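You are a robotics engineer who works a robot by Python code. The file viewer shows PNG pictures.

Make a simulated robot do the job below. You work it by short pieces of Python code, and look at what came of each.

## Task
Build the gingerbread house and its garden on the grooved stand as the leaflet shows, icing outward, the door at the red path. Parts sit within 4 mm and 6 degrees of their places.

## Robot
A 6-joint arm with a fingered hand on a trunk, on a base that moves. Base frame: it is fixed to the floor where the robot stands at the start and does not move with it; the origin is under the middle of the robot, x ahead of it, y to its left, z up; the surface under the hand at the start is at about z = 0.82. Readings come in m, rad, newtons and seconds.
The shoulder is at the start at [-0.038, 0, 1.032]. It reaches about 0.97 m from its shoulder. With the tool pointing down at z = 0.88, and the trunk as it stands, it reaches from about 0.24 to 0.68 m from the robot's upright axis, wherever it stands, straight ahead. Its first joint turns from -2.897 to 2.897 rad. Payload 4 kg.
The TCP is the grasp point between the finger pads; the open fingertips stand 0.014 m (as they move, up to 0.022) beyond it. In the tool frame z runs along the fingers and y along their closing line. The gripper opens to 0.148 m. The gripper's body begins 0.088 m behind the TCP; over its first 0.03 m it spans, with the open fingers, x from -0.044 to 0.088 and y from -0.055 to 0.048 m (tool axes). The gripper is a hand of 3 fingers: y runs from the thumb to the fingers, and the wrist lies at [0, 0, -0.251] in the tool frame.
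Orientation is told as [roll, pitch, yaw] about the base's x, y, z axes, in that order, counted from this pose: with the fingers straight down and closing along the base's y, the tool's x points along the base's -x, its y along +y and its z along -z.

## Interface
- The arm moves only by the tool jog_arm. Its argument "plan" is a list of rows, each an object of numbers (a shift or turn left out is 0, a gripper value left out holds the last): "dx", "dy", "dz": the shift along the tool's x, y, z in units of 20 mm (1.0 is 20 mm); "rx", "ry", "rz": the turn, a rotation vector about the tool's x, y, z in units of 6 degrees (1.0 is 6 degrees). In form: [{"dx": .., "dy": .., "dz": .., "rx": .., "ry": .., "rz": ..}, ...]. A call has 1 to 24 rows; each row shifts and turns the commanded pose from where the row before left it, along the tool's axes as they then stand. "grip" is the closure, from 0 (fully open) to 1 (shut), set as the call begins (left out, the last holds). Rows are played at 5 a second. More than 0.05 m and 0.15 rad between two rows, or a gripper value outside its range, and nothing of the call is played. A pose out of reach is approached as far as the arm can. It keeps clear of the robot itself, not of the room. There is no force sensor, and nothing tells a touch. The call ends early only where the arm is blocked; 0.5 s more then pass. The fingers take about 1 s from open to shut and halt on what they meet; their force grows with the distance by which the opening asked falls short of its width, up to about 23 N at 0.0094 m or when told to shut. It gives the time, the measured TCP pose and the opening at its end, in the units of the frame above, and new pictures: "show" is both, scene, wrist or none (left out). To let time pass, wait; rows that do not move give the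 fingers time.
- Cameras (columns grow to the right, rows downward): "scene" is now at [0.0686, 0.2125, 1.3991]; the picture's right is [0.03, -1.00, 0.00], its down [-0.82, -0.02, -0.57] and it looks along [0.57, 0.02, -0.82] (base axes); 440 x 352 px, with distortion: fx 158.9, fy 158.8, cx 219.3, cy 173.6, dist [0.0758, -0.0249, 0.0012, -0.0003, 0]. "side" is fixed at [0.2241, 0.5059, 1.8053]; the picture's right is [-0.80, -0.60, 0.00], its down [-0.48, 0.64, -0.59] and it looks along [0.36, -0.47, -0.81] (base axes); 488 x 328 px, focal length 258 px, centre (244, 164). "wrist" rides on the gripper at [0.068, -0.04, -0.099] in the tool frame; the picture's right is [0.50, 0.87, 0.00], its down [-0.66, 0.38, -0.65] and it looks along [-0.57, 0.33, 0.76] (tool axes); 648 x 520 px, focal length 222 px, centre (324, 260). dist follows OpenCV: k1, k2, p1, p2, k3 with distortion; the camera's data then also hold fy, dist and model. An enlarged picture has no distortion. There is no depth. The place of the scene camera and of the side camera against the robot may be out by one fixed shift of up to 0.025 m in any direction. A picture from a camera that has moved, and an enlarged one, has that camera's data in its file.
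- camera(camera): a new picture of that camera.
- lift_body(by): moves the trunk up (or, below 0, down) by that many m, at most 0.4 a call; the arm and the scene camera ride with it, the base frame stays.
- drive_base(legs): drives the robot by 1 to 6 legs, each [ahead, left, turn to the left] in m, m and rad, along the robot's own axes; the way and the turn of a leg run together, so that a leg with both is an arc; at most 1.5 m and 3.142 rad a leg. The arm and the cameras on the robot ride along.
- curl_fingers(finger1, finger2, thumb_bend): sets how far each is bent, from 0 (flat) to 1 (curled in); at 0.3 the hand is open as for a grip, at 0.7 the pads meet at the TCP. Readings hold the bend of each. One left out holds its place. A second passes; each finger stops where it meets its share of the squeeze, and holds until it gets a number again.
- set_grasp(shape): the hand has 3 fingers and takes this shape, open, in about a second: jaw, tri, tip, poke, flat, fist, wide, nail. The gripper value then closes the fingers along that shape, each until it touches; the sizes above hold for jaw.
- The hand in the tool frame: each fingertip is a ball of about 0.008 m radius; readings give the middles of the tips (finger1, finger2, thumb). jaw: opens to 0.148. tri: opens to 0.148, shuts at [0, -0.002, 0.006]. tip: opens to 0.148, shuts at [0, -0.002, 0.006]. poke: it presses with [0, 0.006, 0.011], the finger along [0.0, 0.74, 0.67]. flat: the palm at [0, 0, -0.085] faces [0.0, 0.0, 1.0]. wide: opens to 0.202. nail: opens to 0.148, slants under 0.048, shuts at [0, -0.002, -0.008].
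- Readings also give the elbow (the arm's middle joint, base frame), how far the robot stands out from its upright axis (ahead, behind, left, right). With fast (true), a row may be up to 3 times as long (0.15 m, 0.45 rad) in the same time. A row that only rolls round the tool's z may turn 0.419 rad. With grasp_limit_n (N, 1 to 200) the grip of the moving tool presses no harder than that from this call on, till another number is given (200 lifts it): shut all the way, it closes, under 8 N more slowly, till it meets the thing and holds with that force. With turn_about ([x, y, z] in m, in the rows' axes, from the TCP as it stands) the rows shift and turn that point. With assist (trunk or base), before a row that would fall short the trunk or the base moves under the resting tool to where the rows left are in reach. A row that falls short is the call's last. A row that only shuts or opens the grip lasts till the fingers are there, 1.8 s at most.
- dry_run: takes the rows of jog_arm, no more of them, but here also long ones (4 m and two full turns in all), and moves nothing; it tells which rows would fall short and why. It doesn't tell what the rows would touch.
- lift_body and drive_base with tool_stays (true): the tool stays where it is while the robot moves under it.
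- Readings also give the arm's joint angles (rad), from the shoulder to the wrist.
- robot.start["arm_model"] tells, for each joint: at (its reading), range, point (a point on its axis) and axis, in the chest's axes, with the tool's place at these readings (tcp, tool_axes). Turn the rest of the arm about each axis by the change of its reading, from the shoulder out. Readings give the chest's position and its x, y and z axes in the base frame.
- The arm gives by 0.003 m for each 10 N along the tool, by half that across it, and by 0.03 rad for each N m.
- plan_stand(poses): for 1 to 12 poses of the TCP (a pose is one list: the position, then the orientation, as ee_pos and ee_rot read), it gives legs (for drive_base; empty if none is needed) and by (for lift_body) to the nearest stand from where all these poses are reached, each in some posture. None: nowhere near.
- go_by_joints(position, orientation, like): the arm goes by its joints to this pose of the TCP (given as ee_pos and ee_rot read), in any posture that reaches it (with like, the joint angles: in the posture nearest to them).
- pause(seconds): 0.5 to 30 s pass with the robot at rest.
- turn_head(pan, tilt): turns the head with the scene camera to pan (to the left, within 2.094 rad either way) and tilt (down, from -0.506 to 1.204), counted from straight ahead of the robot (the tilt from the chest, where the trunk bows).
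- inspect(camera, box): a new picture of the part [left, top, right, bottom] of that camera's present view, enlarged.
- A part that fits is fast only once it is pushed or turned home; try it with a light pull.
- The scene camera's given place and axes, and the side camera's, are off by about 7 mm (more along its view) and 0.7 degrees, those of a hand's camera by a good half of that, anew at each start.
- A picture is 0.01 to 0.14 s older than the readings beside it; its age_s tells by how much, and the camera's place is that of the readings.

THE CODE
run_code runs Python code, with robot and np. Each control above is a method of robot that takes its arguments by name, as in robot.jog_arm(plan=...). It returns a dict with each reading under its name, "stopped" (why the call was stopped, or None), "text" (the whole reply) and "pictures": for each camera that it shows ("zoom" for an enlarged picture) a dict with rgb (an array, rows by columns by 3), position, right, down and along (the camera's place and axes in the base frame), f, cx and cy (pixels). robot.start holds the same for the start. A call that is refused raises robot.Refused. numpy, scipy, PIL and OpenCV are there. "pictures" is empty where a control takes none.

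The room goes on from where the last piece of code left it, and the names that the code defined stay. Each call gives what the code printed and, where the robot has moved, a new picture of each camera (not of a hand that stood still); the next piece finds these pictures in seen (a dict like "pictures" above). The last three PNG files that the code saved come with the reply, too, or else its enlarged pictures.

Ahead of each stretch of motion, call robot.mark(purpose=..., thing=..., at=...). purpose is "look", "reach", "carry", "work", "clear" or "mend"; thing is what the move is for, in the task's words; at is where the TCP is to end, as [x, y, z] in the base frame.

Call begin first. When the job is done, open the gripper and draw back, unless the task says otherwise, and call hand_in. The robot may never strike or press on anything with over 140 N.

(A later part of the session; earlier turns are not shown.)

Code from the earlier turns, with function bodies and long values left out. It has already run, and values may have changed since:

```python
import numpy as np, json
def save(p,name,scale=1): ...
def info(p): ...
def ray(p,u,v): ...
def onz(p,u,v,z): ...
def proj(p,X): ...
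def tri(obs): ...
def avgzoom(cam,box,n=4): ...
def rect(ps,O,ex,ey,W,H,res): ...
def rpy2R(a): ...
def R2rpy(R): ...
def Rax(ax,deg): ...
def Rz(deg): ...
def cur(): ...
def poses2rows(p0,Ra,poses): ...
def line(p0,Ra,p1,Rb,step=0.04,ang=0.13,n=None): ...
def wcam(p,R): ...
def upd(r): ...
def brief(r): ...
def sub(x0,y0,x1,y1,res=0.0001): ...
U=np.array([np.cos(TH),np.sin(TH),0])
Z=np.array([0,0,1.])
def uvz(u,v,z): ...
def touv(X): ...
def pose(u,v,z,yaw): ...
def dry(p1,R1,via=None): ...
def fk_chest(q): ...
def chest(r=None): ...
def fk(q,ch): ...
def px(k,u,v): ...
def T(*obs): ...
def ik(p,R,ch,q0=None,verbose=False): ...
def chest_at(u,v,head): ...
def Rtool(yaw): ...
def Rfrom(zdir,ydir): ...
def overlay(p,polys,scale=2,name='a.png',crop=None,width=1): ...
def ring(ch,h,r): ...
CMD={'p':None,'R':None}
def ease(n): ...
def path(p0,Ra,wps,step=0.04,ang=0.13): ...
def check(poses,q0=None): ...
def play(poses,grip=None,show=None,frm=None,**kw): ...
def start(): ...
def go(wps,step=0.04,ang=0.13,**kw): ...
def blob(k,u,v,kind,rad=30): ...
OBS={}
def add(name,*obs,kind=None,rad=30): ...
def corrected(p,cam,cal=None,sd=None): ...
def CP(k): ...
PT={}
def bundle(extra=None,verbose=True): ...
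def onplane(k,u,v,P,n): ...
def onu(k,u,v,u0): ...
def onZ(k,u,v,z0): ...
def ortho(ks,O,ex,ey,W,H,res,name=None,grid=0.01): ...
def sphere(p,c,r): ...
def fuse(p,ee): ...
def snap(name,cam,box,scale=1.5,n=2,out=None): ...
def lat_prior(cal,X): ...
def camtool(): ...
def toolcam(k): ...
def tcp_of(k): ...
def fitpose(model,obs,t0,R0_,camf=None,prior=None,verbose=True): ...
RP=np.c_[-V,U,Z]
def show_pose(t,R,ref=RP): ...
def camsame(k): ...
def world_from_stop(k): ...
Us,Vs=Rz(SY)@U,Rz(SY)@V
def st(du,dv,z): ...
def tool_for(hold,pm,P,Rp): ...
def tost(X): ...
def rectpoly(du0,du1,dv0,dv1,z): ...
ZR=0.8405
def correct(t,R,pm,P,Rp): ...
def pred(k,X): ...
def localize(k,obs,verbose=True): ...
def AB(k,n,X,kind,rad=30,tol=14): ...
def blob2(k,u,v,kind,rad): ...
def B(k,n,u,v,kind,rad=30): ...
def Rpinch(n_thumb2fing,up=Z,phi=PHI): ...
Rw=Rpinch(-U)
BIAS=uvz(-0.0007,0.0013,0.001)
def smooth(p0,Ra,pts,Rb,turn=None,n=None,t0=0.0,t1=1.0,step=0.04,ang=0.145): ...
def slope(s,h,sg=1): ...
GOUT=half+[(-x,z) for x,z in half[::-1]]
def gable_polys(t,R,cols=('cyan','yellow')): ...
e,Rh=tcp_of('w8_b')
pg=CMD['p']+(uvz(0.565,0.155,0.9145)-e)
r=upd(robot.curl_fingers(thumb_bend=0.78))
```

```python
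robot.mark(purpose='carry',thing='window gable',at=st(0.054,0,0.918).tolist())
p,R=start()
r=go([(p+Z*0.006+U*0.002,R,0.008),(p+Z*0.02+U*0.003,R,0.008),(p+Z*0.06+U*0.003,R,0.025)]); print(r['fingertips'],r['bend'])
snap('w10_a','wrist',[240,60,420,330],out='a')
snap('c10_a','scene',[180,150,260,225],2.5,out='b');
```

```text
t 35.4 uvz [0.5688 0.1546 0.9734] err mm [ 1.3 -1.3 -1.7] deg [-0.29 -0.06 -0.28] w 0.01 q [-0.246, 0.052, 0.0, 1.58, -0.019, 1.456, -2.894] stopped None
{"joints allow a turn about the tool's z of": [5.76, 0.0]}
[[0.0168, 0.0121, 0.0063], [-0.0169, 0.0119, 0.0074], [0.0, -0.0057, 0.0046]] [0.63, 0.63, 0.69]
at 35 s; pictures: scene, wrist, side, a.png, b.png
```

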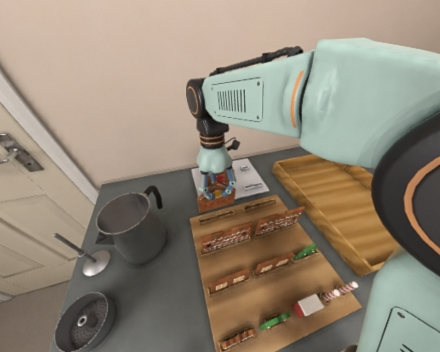

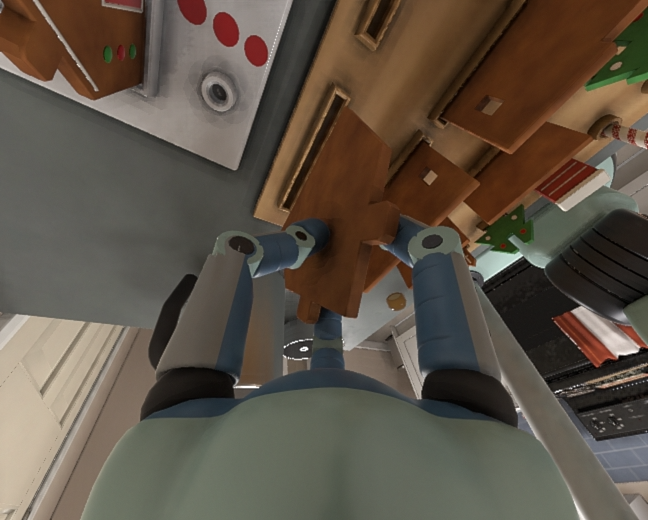

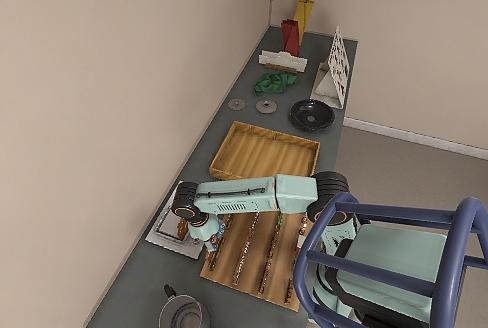

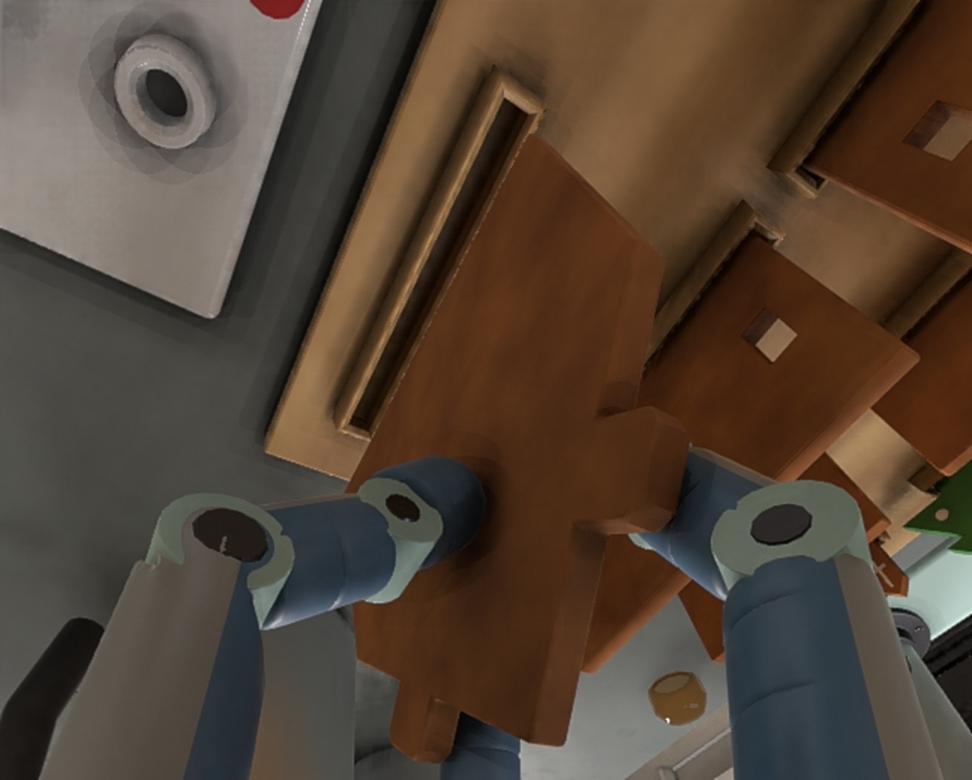

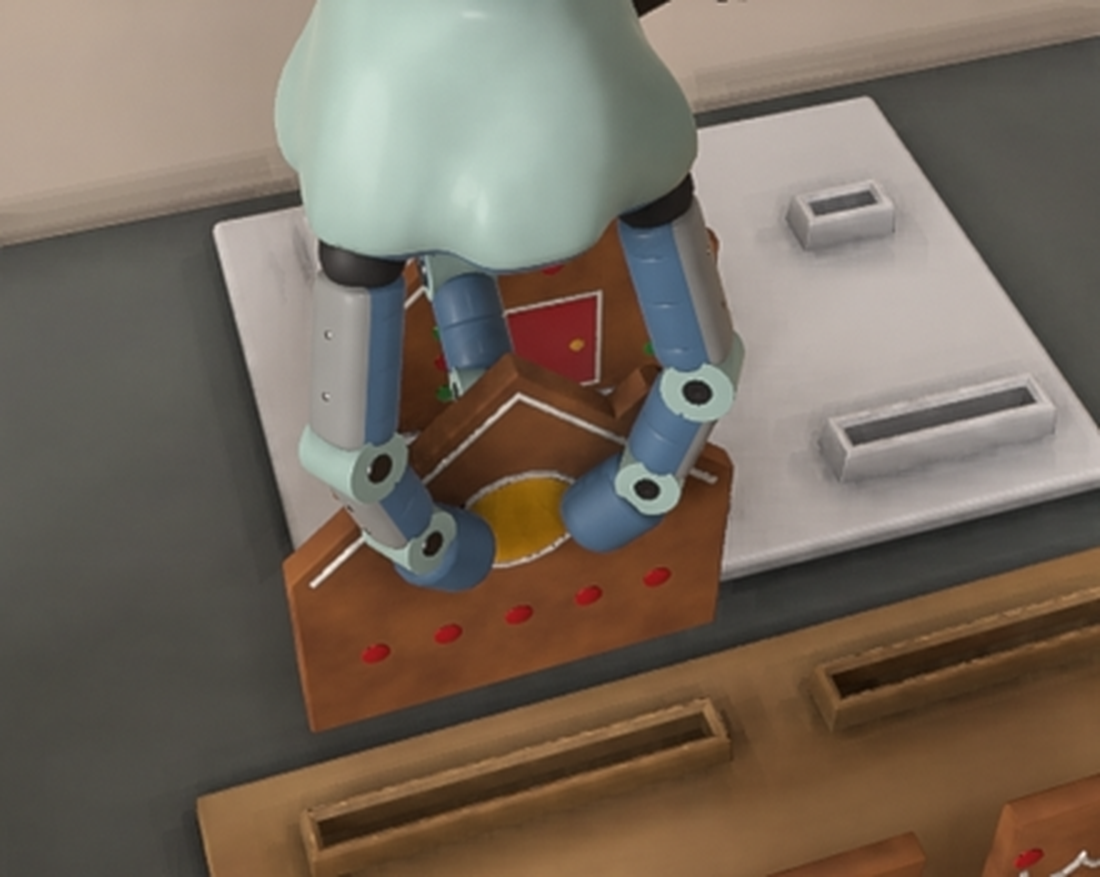

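```python
TP=0.0075
MW={'r%d'%i:np.array([-0.04+0.02*i,-0.0005,-0.0987]) for i in range(5)}; MW['ia']=np.array([0,-0.0005,-0.007])
print([touv(PT['win_r%d'%i]-PT['win_icing_apex']) for i in (0,2,4)])
localize('c10_a',[('c10_a','treeslot',843,203),('c10_a','fslot',939,413)])
localize('w10_a',[('w10_a','sockL',161,94)])
ob=[B('c10_a','r0',375,653,'red'),B('c10_a','r1',447,634,'red'),B('c10_a','r2',518,614,'red'),B('c10_a','r3',588,595,'red'),B('c10_a','r4',656,577,'red'),('c10_a','ia',519,397),
 ('c10_a',(-.0595,0,-.130),313,732),('c10_a',(.0595,0,-.130),714,621),
 ('w10_a',(.0595,0,-.0597),665,260),('w10_a',(.0595,TP,-.130),530,132),('w10_a',(0,0,0),566,745),('w10_a',(-.0595,TP,-.0597),357,659)]
t,R=fitpose(MW,ob,uvz(0.556,0.155,1.014),RP); show_pose(t,R)
e,Rh=tcp_of('w10_a'); print(touv(e),'in tool',Rh.T@(t-e),(Rh.T@R).round(3))
HOLD=(Rh.T@(t-e),Rh.T@R)
def gable_polys(t,R,cols=('cyan','yellow')): return [([t+R@np.array([x,y,z]) for x,z in GOUT],c) for y,c in zip((0,TP),cols)]
overlay(CP('w10_a'),gable_polys(t,R),2,'a.png',crop=(380,100,1000,1040))
gb=np.array([0,TP/2,-0.130]); RB=np.c_[Vs,-Us,Z]
p2,R2=tool_for(HOLD,gb,st(0.0543,0,0.850),RB); p2=p2+BIAS
p,R=start(); top=1.075
poses=smooth(p,R,[p+Z*0.07,uvz(0.58,0.13,top),uvz(0.62,0.11,top),uvz(0.68,0.10,top)],R2,turn=-180,t0=0.08,t1=0.95,ang=0.145)
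print(len(poses),check(poses)); 
def lowest(poses,hold,pts):
    return [touv(np.array([p+R@(hold[0]+hold[1]@np.array(x)) for x in pts])) for p,R in poses]
for L_ in lowest(poses,HOLD,[(-.06,0,-.13),(.06,0,-.13)])[::2]: print(L_.ravel().round(3))
```

```text
[array([-0.0003,  0.0404, -0.0916]), array([-0.0003,  0.0004, -0.0913]), array([ 0.0007, -0.0397, -0.0925])]
c10_a shift [-0.6  0.2 -0.3  0.2  0.2 -0.1] res [0.72 0.8 ]
w10_a shift [-0.3  0.2  0.   0.2  0.3  0.1] res [0.16]
res [0.4, 0.4, 0.6, 0.2, 0.4, 1.1, 0.5, 0.4, 1.3, 0.1, 0.4, 0.4]
sd [0.38 0.25 0.25 0.15 0.25 0.23]
uvz [0.5588 0.1561 1.0137] rot about u,v,z [-0.31 -2.5   0.49]
[0.5687 0.1554 0.9733] in tool [-0.0004  0.0166 -0.0381] [[ 1.    -0.013 -0.   ]
 [-0.012 -0.977  0.211]
 [-0.003 -0.211 -0.977]]
23 {'err': np.float64(0.0), 'qmin': array([-0.24, -0.06,  0.  ,  1.27, -0.06,  1.35, -2.84]), 'qmax': array([-0.06,  0.07,  0.  ,  1.52,  0.18,  1.57,  0.14]), 'qend': array([-0.12,  0.07,  0.  ,  1.27, -0.06,  1.37,  0.14])}
[0.567 0.215 0.911 0.561 0.095 0.911]
[0.586 0.21  0.928 0.546 0.097 0.928]
[0.605 0.2   0.942 0.534 0.103 0.942]
[0.622 0.184 0.954 0.527 0.111 0.954]
[0.638 0.165 0.964 0.526 0.121 0.964]
[0.651 0.143 0.971 0.532 0.133 0.971]
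[0.661 0.12  0.977 0.544 0.144 0.977]
[0.668 0.098 0.981 0.562 0.154 0.981]
[0.672 0.078 0.983 0.586 0.162 0.983]
[0.674 0.061 0.985 0.615 0.165 0.985]
[0.675 0.048 0.986 0.648 0.165 0.986]
[0.687 0.039 0.986 0.689 0.159 0.986]
at 35 s; pictures: a.png
```

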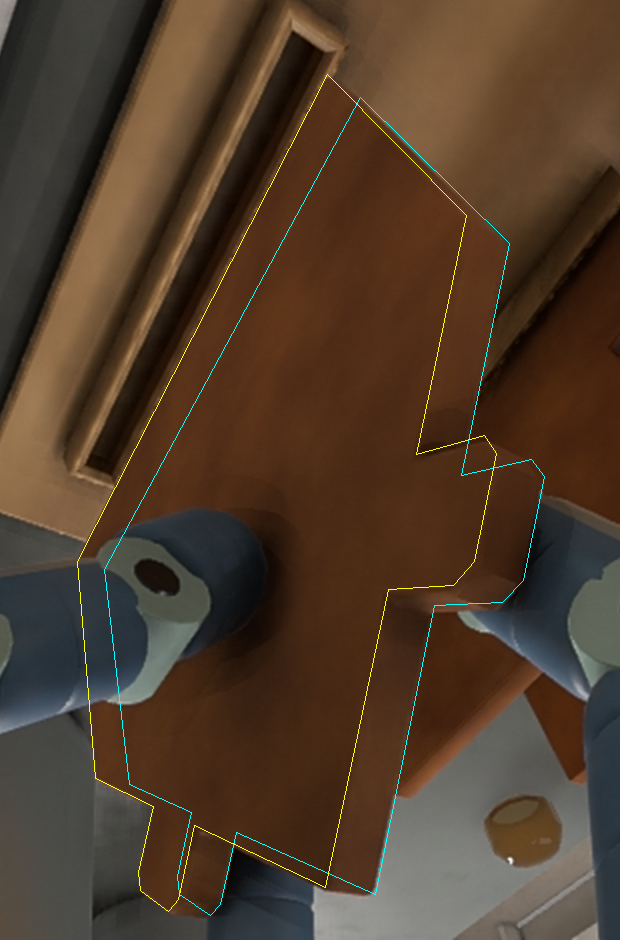

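```python
robot.mark(purpose='carry',thing='window gable',at=(p2-Z*0.024).tolist())
r=play(poses)
p,R=start()
poses=smooth(p,R,[uvz(0.79,0.099,top),p2+Z*0.09,p2+Z*0.02],R2,step=0.035)+line(p2+Z*0.02,R2,p2,R2,step=0.01)
print(len(poses),check(poses))
Ls=lowest(poses,HOLD,[(0,TP,-.13)]); print(np.array(Ls).reshape(-1,3))
assert all(l[0][2]>0.972 or l[0][0]>0.735 for l in Ls)
r=play(poses,show='wrist')
snap('w11_a','wrist',[250,60,430,330],out='a')
snap('w11_b','wrist',[290,70,420,174],out='b')
snap('c11_a','scene',[188,135,258,195],2.5,out='c');
```

```text
t 40.5 uvz [0.6805 0.0991 1.0744] err mm [ 0.5 -0.9 -0.6] deg [-0.28 -0.05 -0.01] w 0.0098 q [-0.113, 0.066, 0.0, 1.271, -0.059, 1.368, 0.14] stopped None
{"joints allow a turn about the tool's z of": [2.793, -3.142]}
9 {'err': np.float64(0.0), 'qmin': array([-0.11,  0.17,  0.  ,  0.78, -0.05,  1.23,  0.11]), 'qmax': array([-0.08,  0.48,  0.  ,  1.12, -0.04,  1.49,  0.13]), 'qend': array([-0.08,  0.47,  0.  ,  1.01, -0.04,  1.23,  0.12])}
[[0.7143 0.0992 0.9841]
 [0.7473 0.0991 0.9777]
 [0.7773 0.0993 0.9628]
 [0.7983 0.0996 0.9369]
 [0.8074 0.0999 0.9046]
 [0.8094 0.1001 0.871 ]
 [0.8094 0.1001 0.8643]
 [0.8094 0.1001 0.8577]
 [0.8094 0.1001 0.851 ]]
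t 42.7 uvz [0.8097 0.0986 0.9404] err mm [ 1.  -2.   0.2] deg [-0.34 -0.11  0.17] w 0.0096 q [-0.084, 0.471, 0.0, 1.007, -0.049, 1.223, 0.113] stopped None
{"joints allow a turn about the tool's z of": [2.793, -3.142]}
at 43 s; pictures: scene, wrist, side, a.png, b.png, c.png
```

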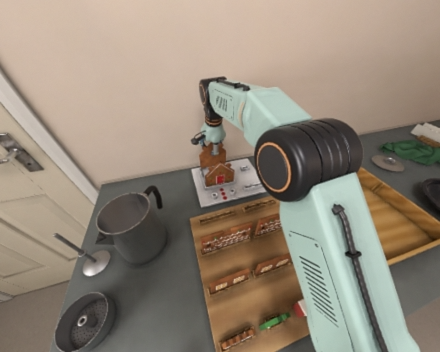

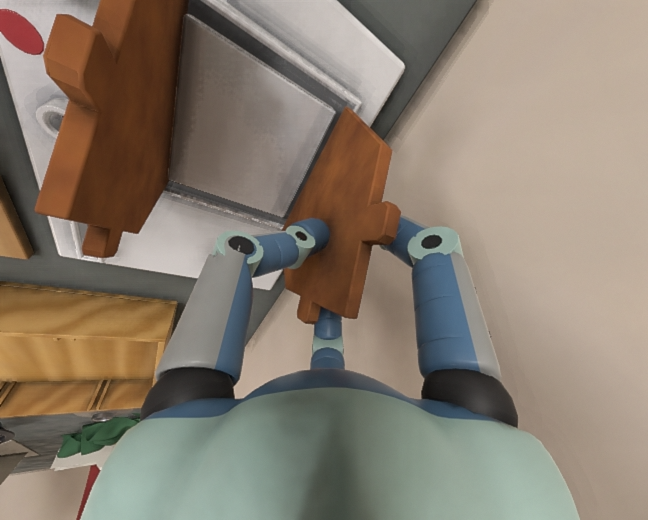

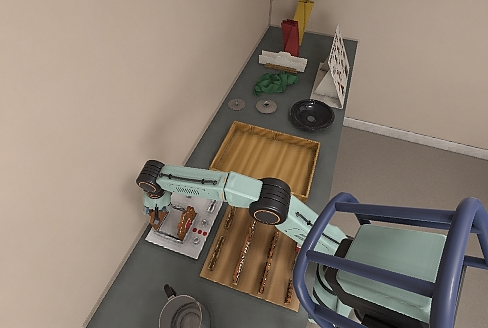

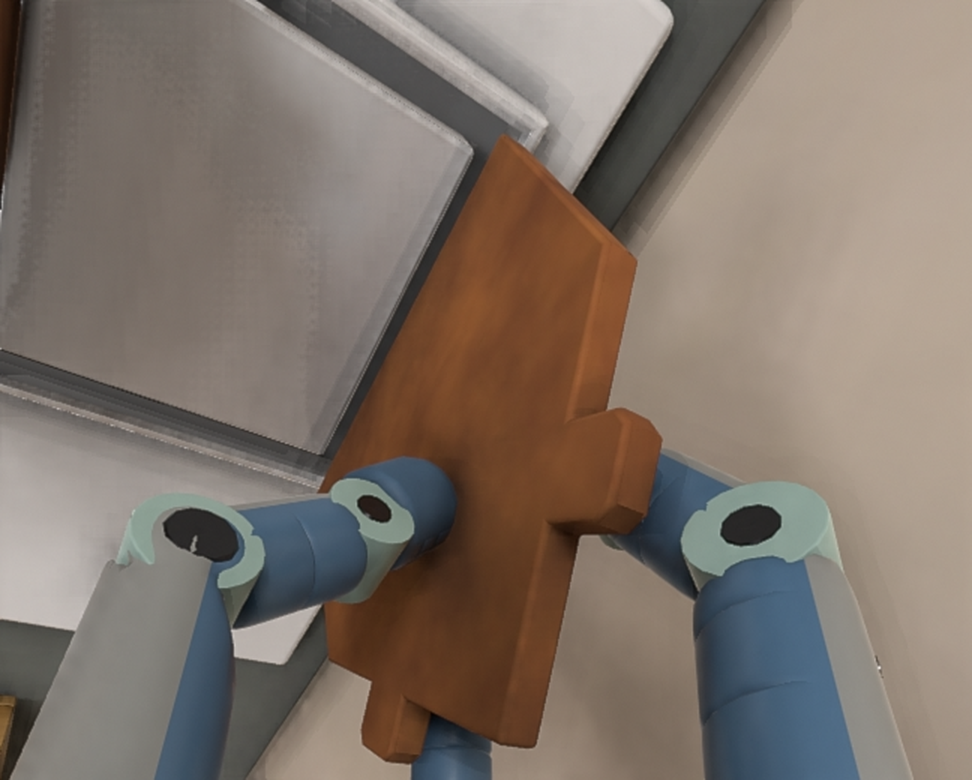

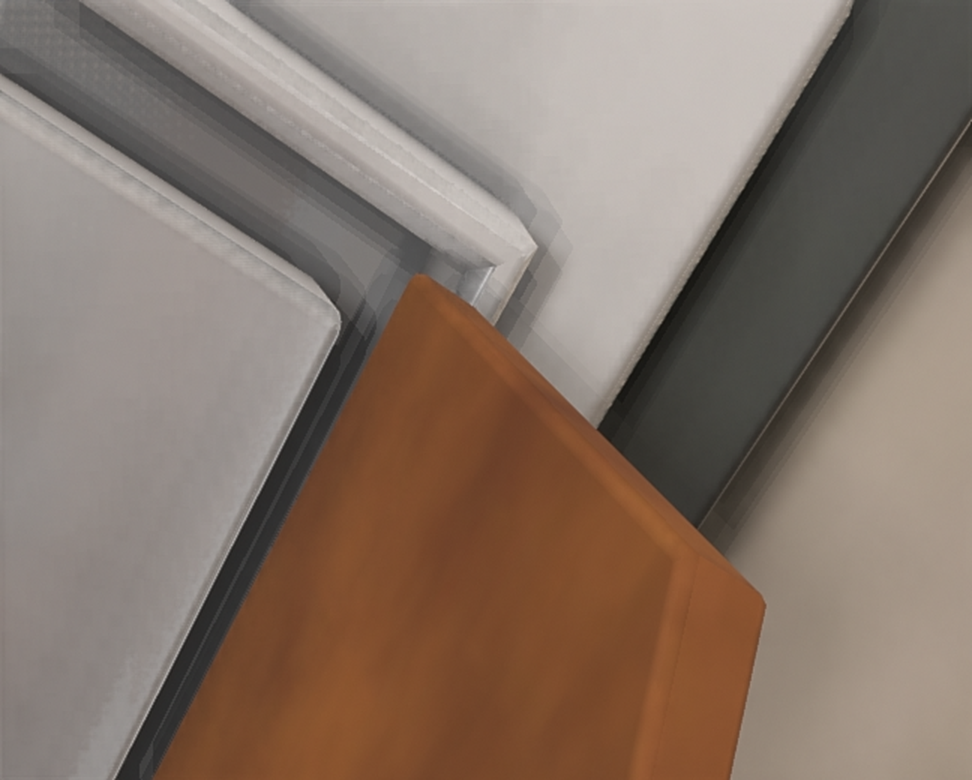

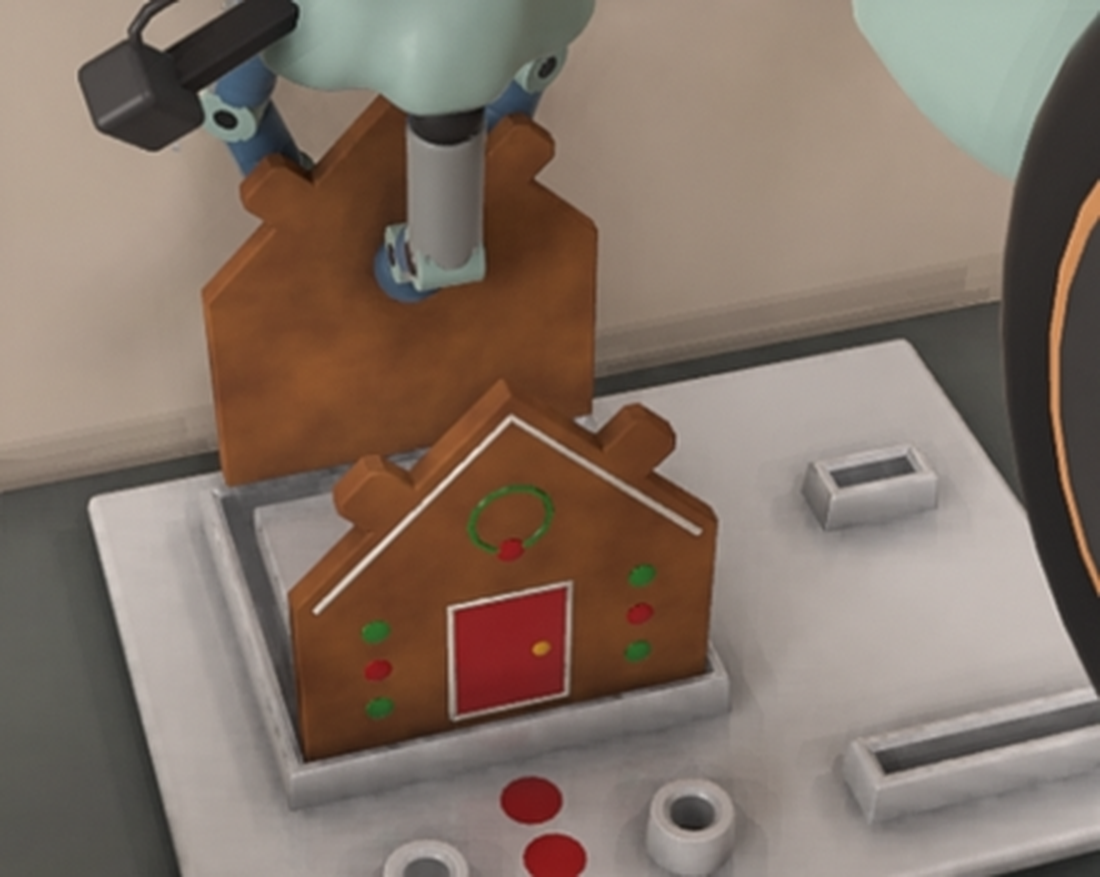

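```python
snap('w11_c','wrist',[0,0,220,270],out='c')
localize('w11_a',[('w11_a','in_BL',472,151),('w11_a','in_BR',321,456),('w11_b','in_BL',340,320)])
localize('c11_a',[B('c11_a','red1',531,801,'red',50),('c11_a','sockR',691,810),('c11_a','treeslot',874,469),('c11_a','in_BL',255,509)])
ob=[('c11_a',(.0595,TP,-.130),227,486),('c11_a',(-.0595,TP,-.130),592,412),('c11_a',(-.0595,TP,-.0597),598,230),('c11_a',(.0595,0,-.0597),201,290),
 ('w11_a',(.0595,0,-.0597),637,260),('w11_a',(.0595,TP,-.130),501,131),('w11_a',(0,0,0),538,748),('w11_a',(-.0595,TP,-.0597),329,659)]
e,Rh=tcp_of('w11_a'); t0,R0p=e+Rh@HOLD[0],Rh@HOLD[1]; show_pose(t0,R0p,RB); print('bottom',tost([t0+R0p@np.array([x,TP/2,-0.130]) for x in(-.06,0,.06)]))
t,R=fitpose(MW,ob,t0,R0p); show_pose(t,R,RB); print('bottom',tost([t+R@np.array([x,TP/2,-0.130]) for x in(-.06,0,.06)]))
polys=[(rectpoly(-.0587,.0587,-.0600,.0600,ZR-0.003),'red'),(rectpoly(-.0632,.0632,-.0646,.0646,ZR),'lime'),(rectpoly(-.049,.049,-.0508,.0508,ZR),'blue')]+gable_polys(t,R)
overlay(CP('w11_b'),polys,1.5,'a.png'); overlay(CP('c11_a'),polys,2.5,'b.png');
```

```text
w11_a shift [-0.9 -0.1 -0.3  0.1  0.8 -0.7] res [0.96 1.12 0.24]
c11_a shift [ 0.2 -0.1 -0.5  0.2  0.3  0.3] res [0.4  0.48 0.96 0.08]
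uvz [0.8167 0.0987 0.981 ] rot about u,v,z [-0.29 -0.15  0.09]
bottom [[ 0.0538 -0.0606  0.8513]
 [ 0.0537 -0.0006  0.851 ]
 [ 0.0536  0.0594  0.8507]]
res [0.1, 0.3, 0.9, 0.2, 0.1, 0.4, 0.1, 0.2]
sd [0.45 0.26 0.3  0.18 0.26 0.25]
uvz [0.8169 0.0984 0.9812] rot about u,v,z [-0.1  -0.01  0.37]
bottom [[ 0.0541 -0.0605  0.8513]
 [ 0.0537 -0.0005  0.8512]
 [ 0.0533  0.0595  0.8511]]
at 43 s; pictures: c.png, a.png, b.png
```

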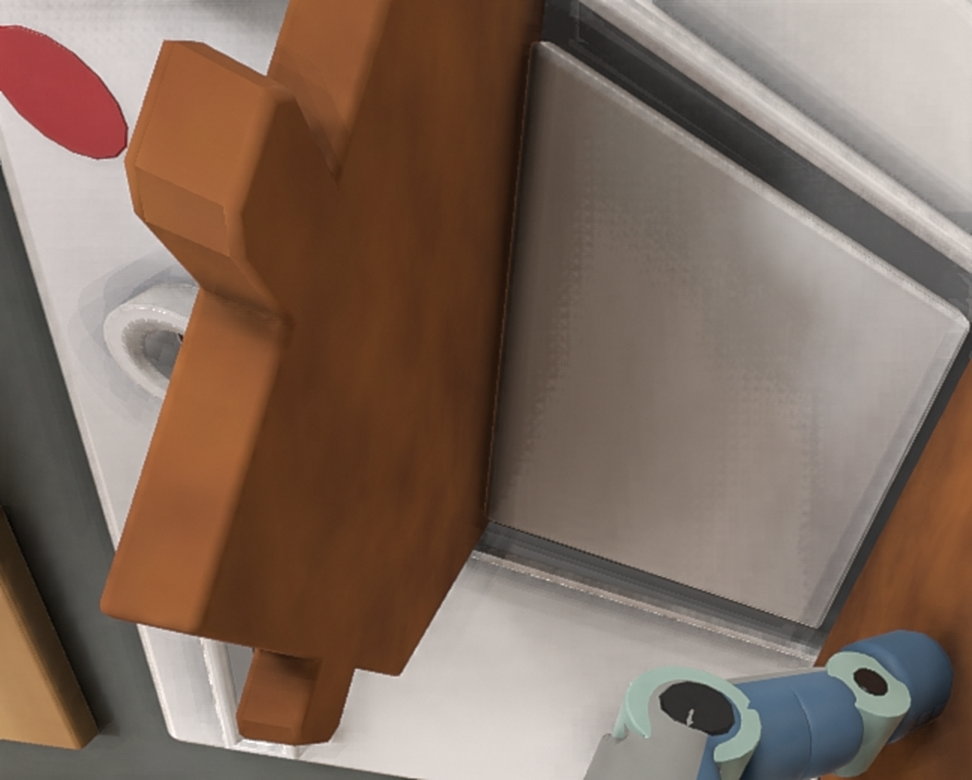

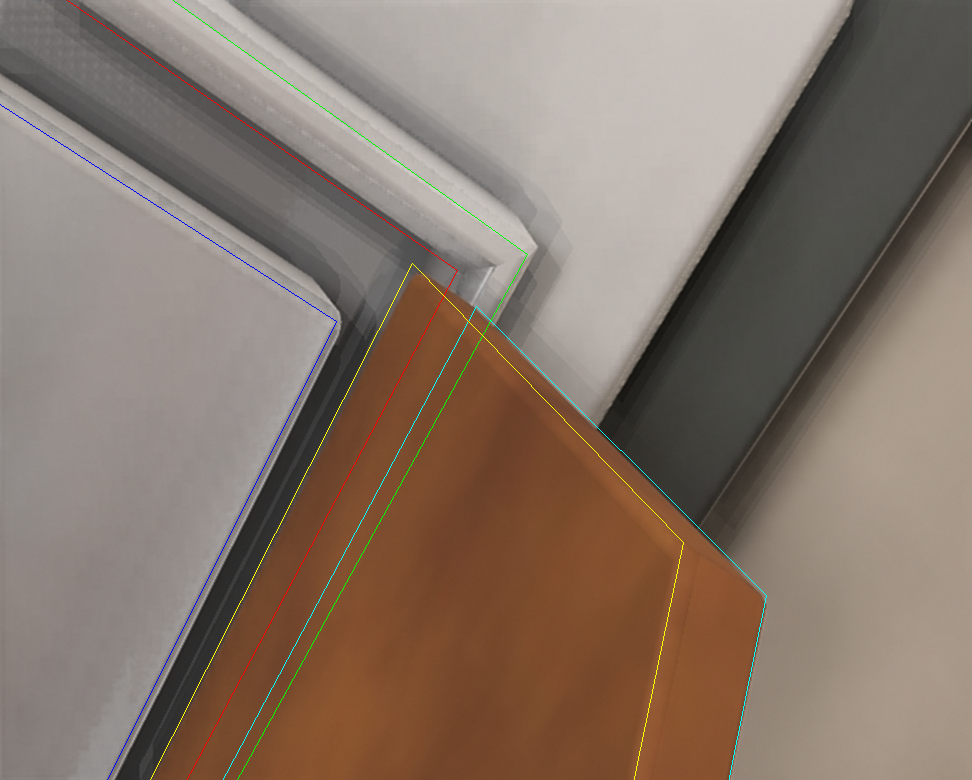

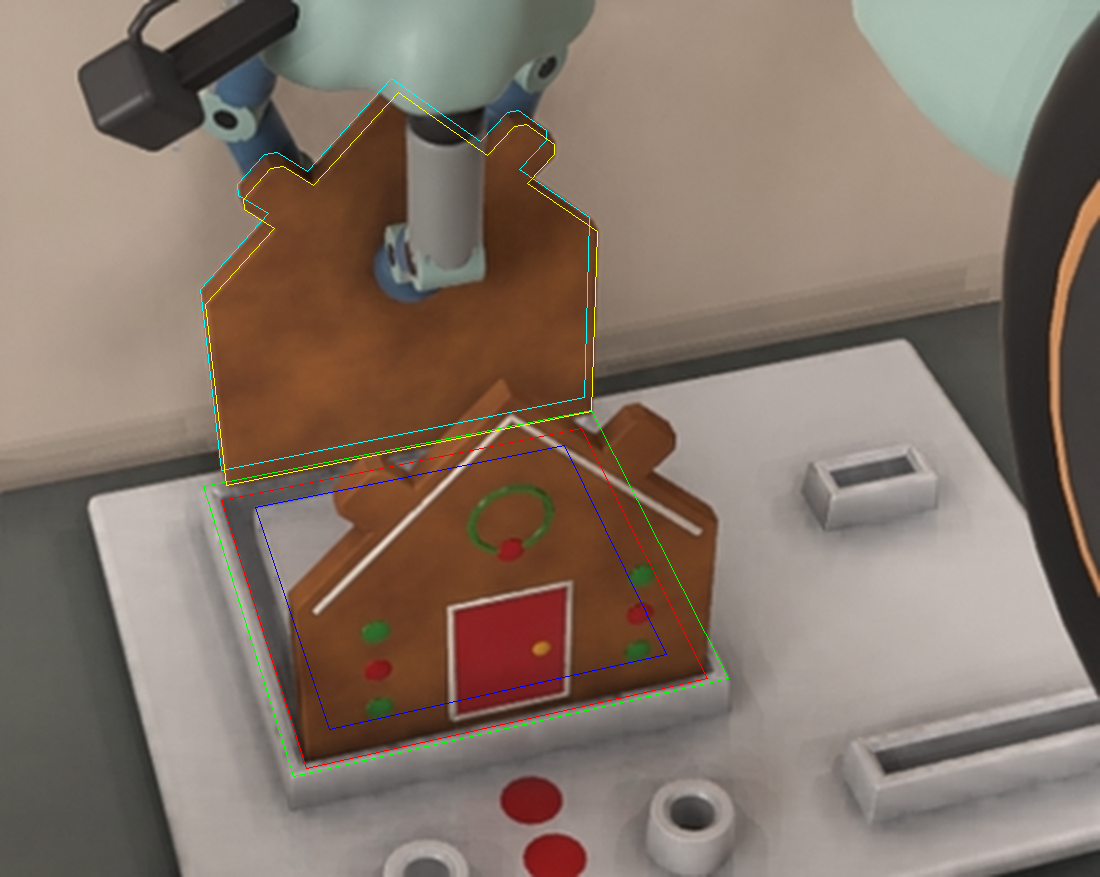

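```python
ZF=0.826; ZR=0.840
p1,R1=correct(t,R,gb,st(0.0546,0,0.845),RB); p2,_=correct(t,R,gb,st(0.0546,0,ZF-0.001),RB)
robot.mark(purpose='carry',thing='window gable',at=p2.tolist())
r=go([(p1,R1,0.004),(p2,R1,0.004)],show='wrist'); print(r['fingertips'])
snap('w12_a','wrist',[250,60,430,330],out='a')
snap('c12_a','scene',[188,135,258,195],2.5,out='b');
```

```text
t 44.6 uvz [0.8095 0.0995 0.9167] err mm [-0.2 -1.5  2.7] deg [-0.09  0.05 -0.09] w 0.0095 q [-0.084, 0.487, 0.0, 1.049, -0.047, 1.173, 0.124] stopped None
{"joints allow a turn about the tool's z of": [2.793, -3.142]}
[[0.0164, 0.0118, 0.0052], [-0.0156, 0.0121, 0.0066], [-0.0004, -0.0056, 0.0035]]
at 45 s; pictures: scene, wrist, side, a.png, b.png
```

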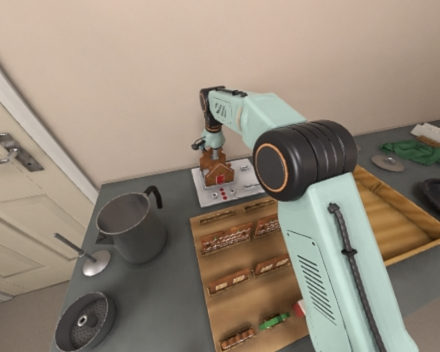

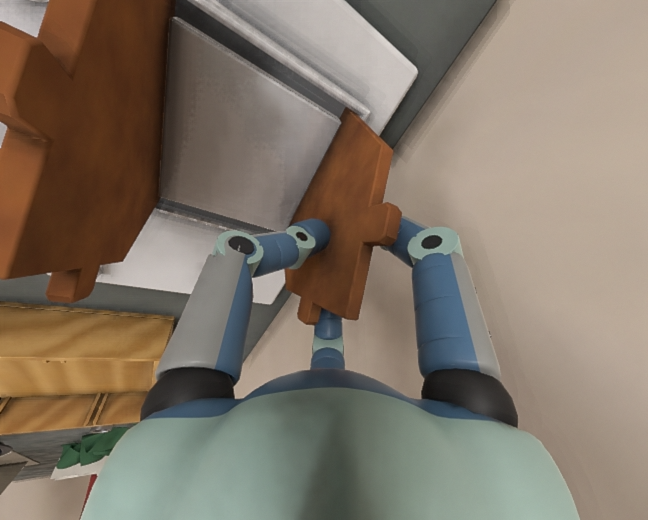

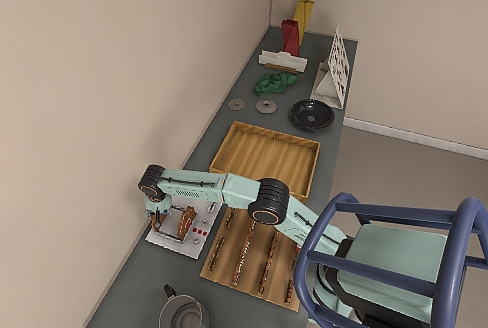

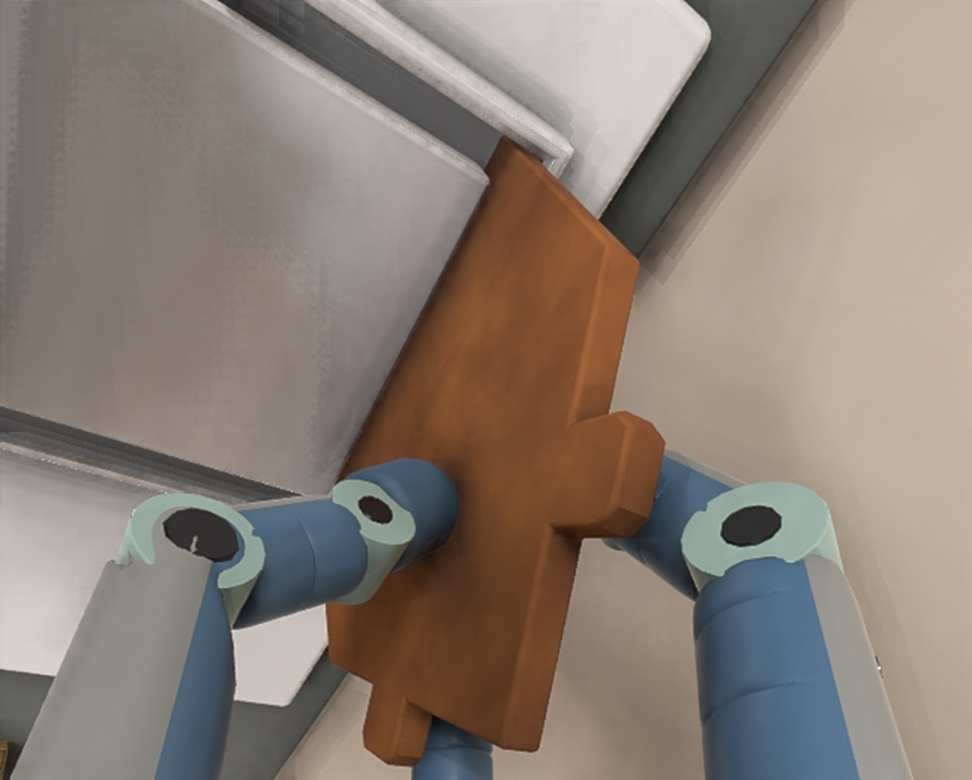

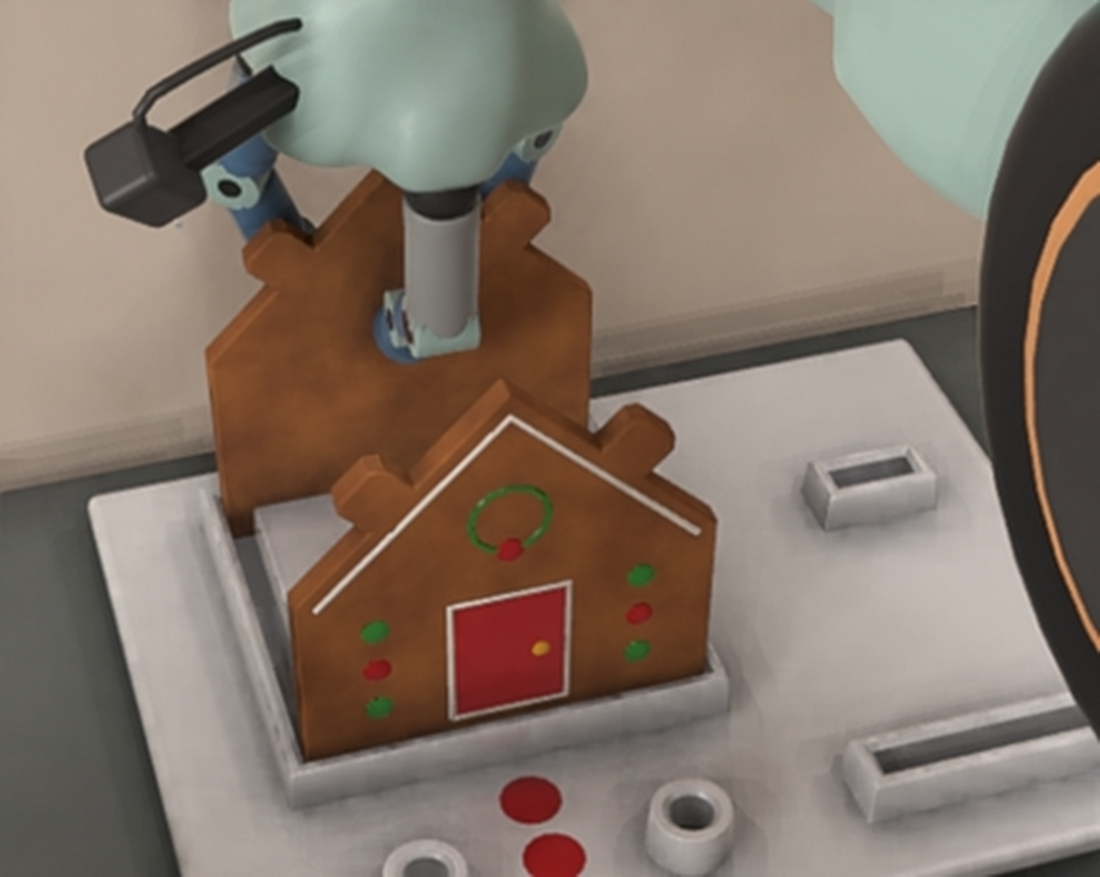

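```python
p,R=start()
robot.mark(purpose='clear',thing='window gable',at=(p+Z*0.075).tolist())
r=play([(p+Z*0.001,R)],grip=0.6)
snap('w13_a','wrist',[250,60,430,330]); snap('w13_c','wrist',[0,0,260,320]);
print(touv(PT['wallL_top_FL']),touv(PT['wallL_top_FR']))
Rw=Rpinch(U); ph=uvz(0.366,0.1805,0.945)+BIAS
p,R=start()
poses=line(p,R,p+Z*0.065,R,n=2)+smooth(p+Z*0.065,R,[p+Z*0.12,uvz(0.6,0.14,1.04),uvz(0.40,0.18,1.04),ph],Rw,step=0.042)
print(len(poses),check(poses)); print(touv([q for q,_ in poses]).round(3))
```

```text
t 45.3 uvz [0.8117 0.1004 0.9155] err mm [ 2.  -0.6  0.5] deg [-0.25  0.28 -0.09] w 0.0208 q [-0.084, 0.487, 0.0, 1.051, -0.047, 1.173, 0.124] stopped None
{"joints allow a turn about the tool's z of": [2.793, -3.142]}
[0.3642 0.2306 0.8926] [0.3655 0.1337 0.8924]
14 {'err': np.float64(0.0), 'qmin': array([-0.81, -0.58,  0.  ,  0.88, -0.32,  1.09,  0.12]), 'qmax': array([-0.09,  0.48,  0.  ,  2.37, -0.04,  1.37,  0.91]), 'qend': array([-0.81, -0.58,  0.  ,  2.37, -0.32,  1.09,  0.91])}
[[0.81  0.101 0.948]
 [0.81  0.101 0.98 ]
 [0.783 0.106 1.008]
 [0.744 0.113 1.019]
 [0.704 0.121 1.025]
 [0.663 0.129 1.028]
 [0.623 0.136 1.029]
 [0.583 0.144 1.029]
 [0.542 0.151 1.026]
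 [0.502 0.159 1.021]
 [0.462 0.166 1.013]
 [0.424 0.173 1.   ]
 [0.389 0.179 0.979]
 [0.365 0.182 0.946]]
at 46 s; pictures: scene, wrist, side, 254_zoom.png, 255_zoom.png, 256_zoom.png
```

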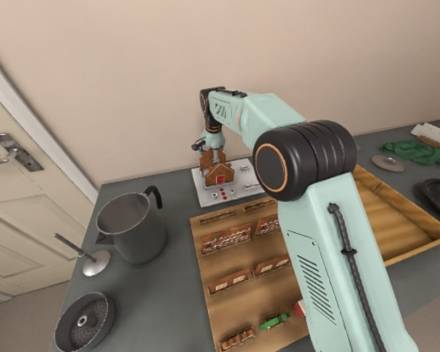

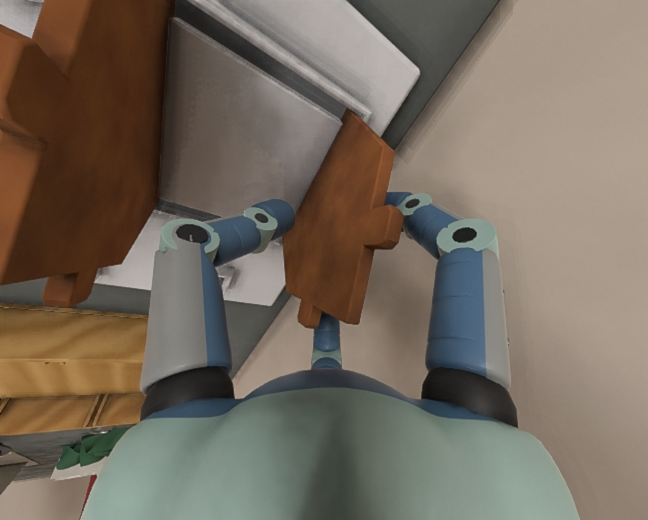

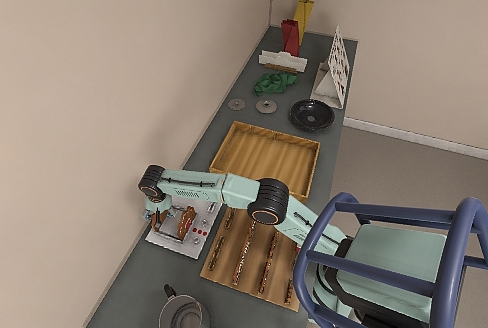

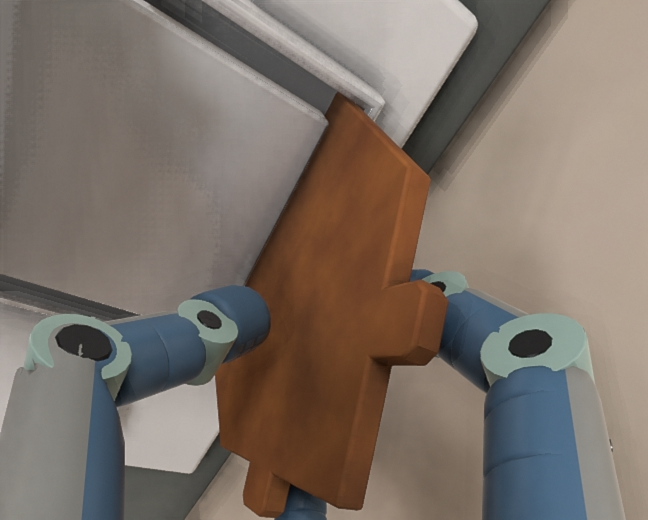

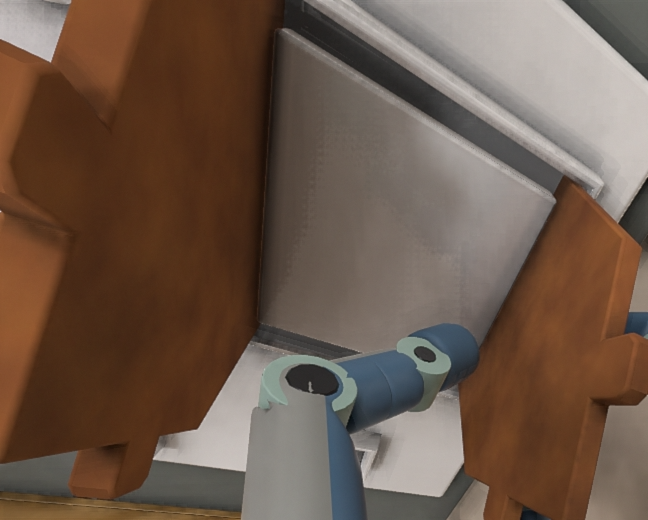

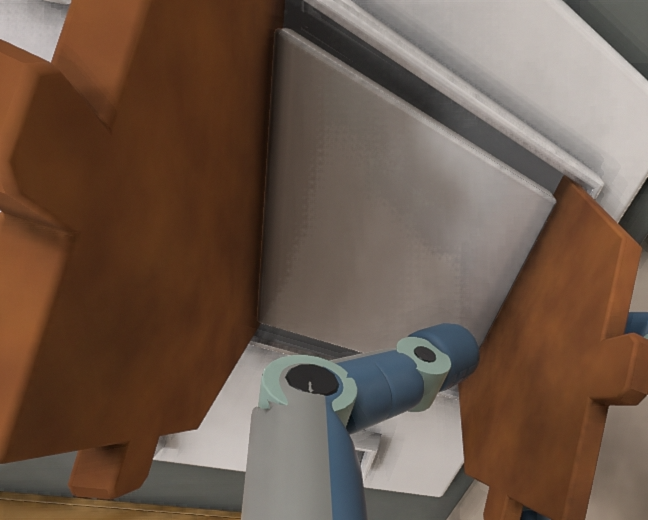

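```python
def dryp(poses):
    d=robot.dry_run(plan=poses2rows(*start(),poses)); return d['text'].split('fingertips')[0]
ph=uvz(0.365,0.182,0.94)+BIAS
p,R=start(); pu=p+Z*0.065+U*0.006
poses=[(p+Z*0.015+U*0.006,R)]+line(p+Z*0.015+U*0.006,R,pu,R,n=2)+smooth(pu,R,[pu+Z*0.055,uvz(0.6,0.14,1.04),uvz(0.39,0.18,1.04),ph],Rw,step=0.042)
txt=dryp(poses+[(ph-Z*0.062,Rw)]); print(txt)
if 'every row' in txt:
    robot.mark(purpose='reach',thing='left side wall',at=(ph-Z*0.062).tolist())
    r=play(poses,show='wrist')
```

```text
every row is in reach

t 49.2 uvz [0.3661 0.1814 0.9407] err mm [ 1.8 -1.9 -0.3] deg [ 0.06  0.   -0.25] w 0.06 q [-0.799, -0.581, 0.0, 2.384, -0.319, 1.075, 0.915] stopped None
{"joints allow a turn about the tool's z of": [2.094, -3.84]}
at 49 s; pictures: scene, wrist, side
```

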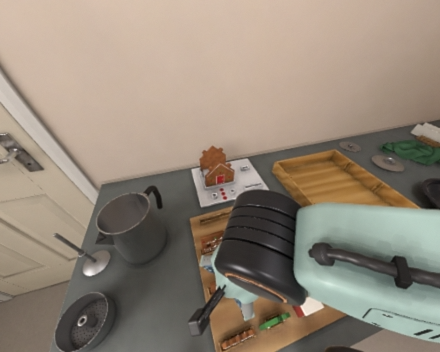

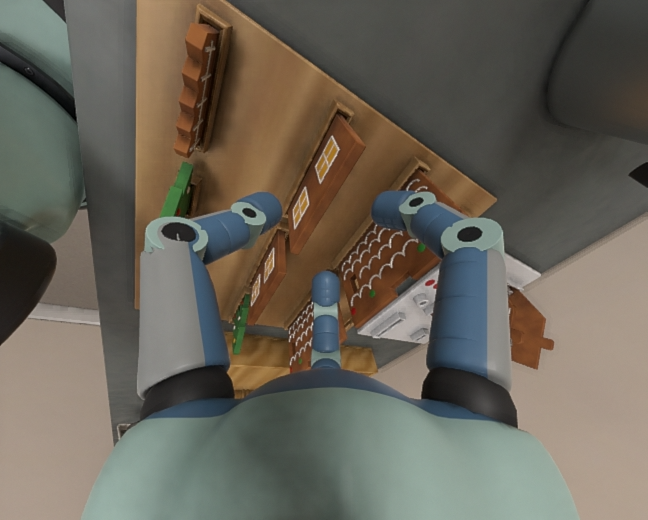

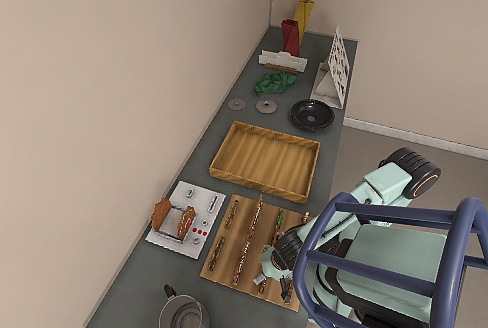

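```python
snap('w14_a','wrist',[240,90,400,320],out='a')
snap('c14_a','scene',[188,135,258,195],2.5,out='b')
snap('s14_a','side',[138,183,218,247],2,out='c')
snap('w14_b','wrist',[130,0,290,230]);
```

```text
at 49 s; pictures: a.png, b.png, c.png
```

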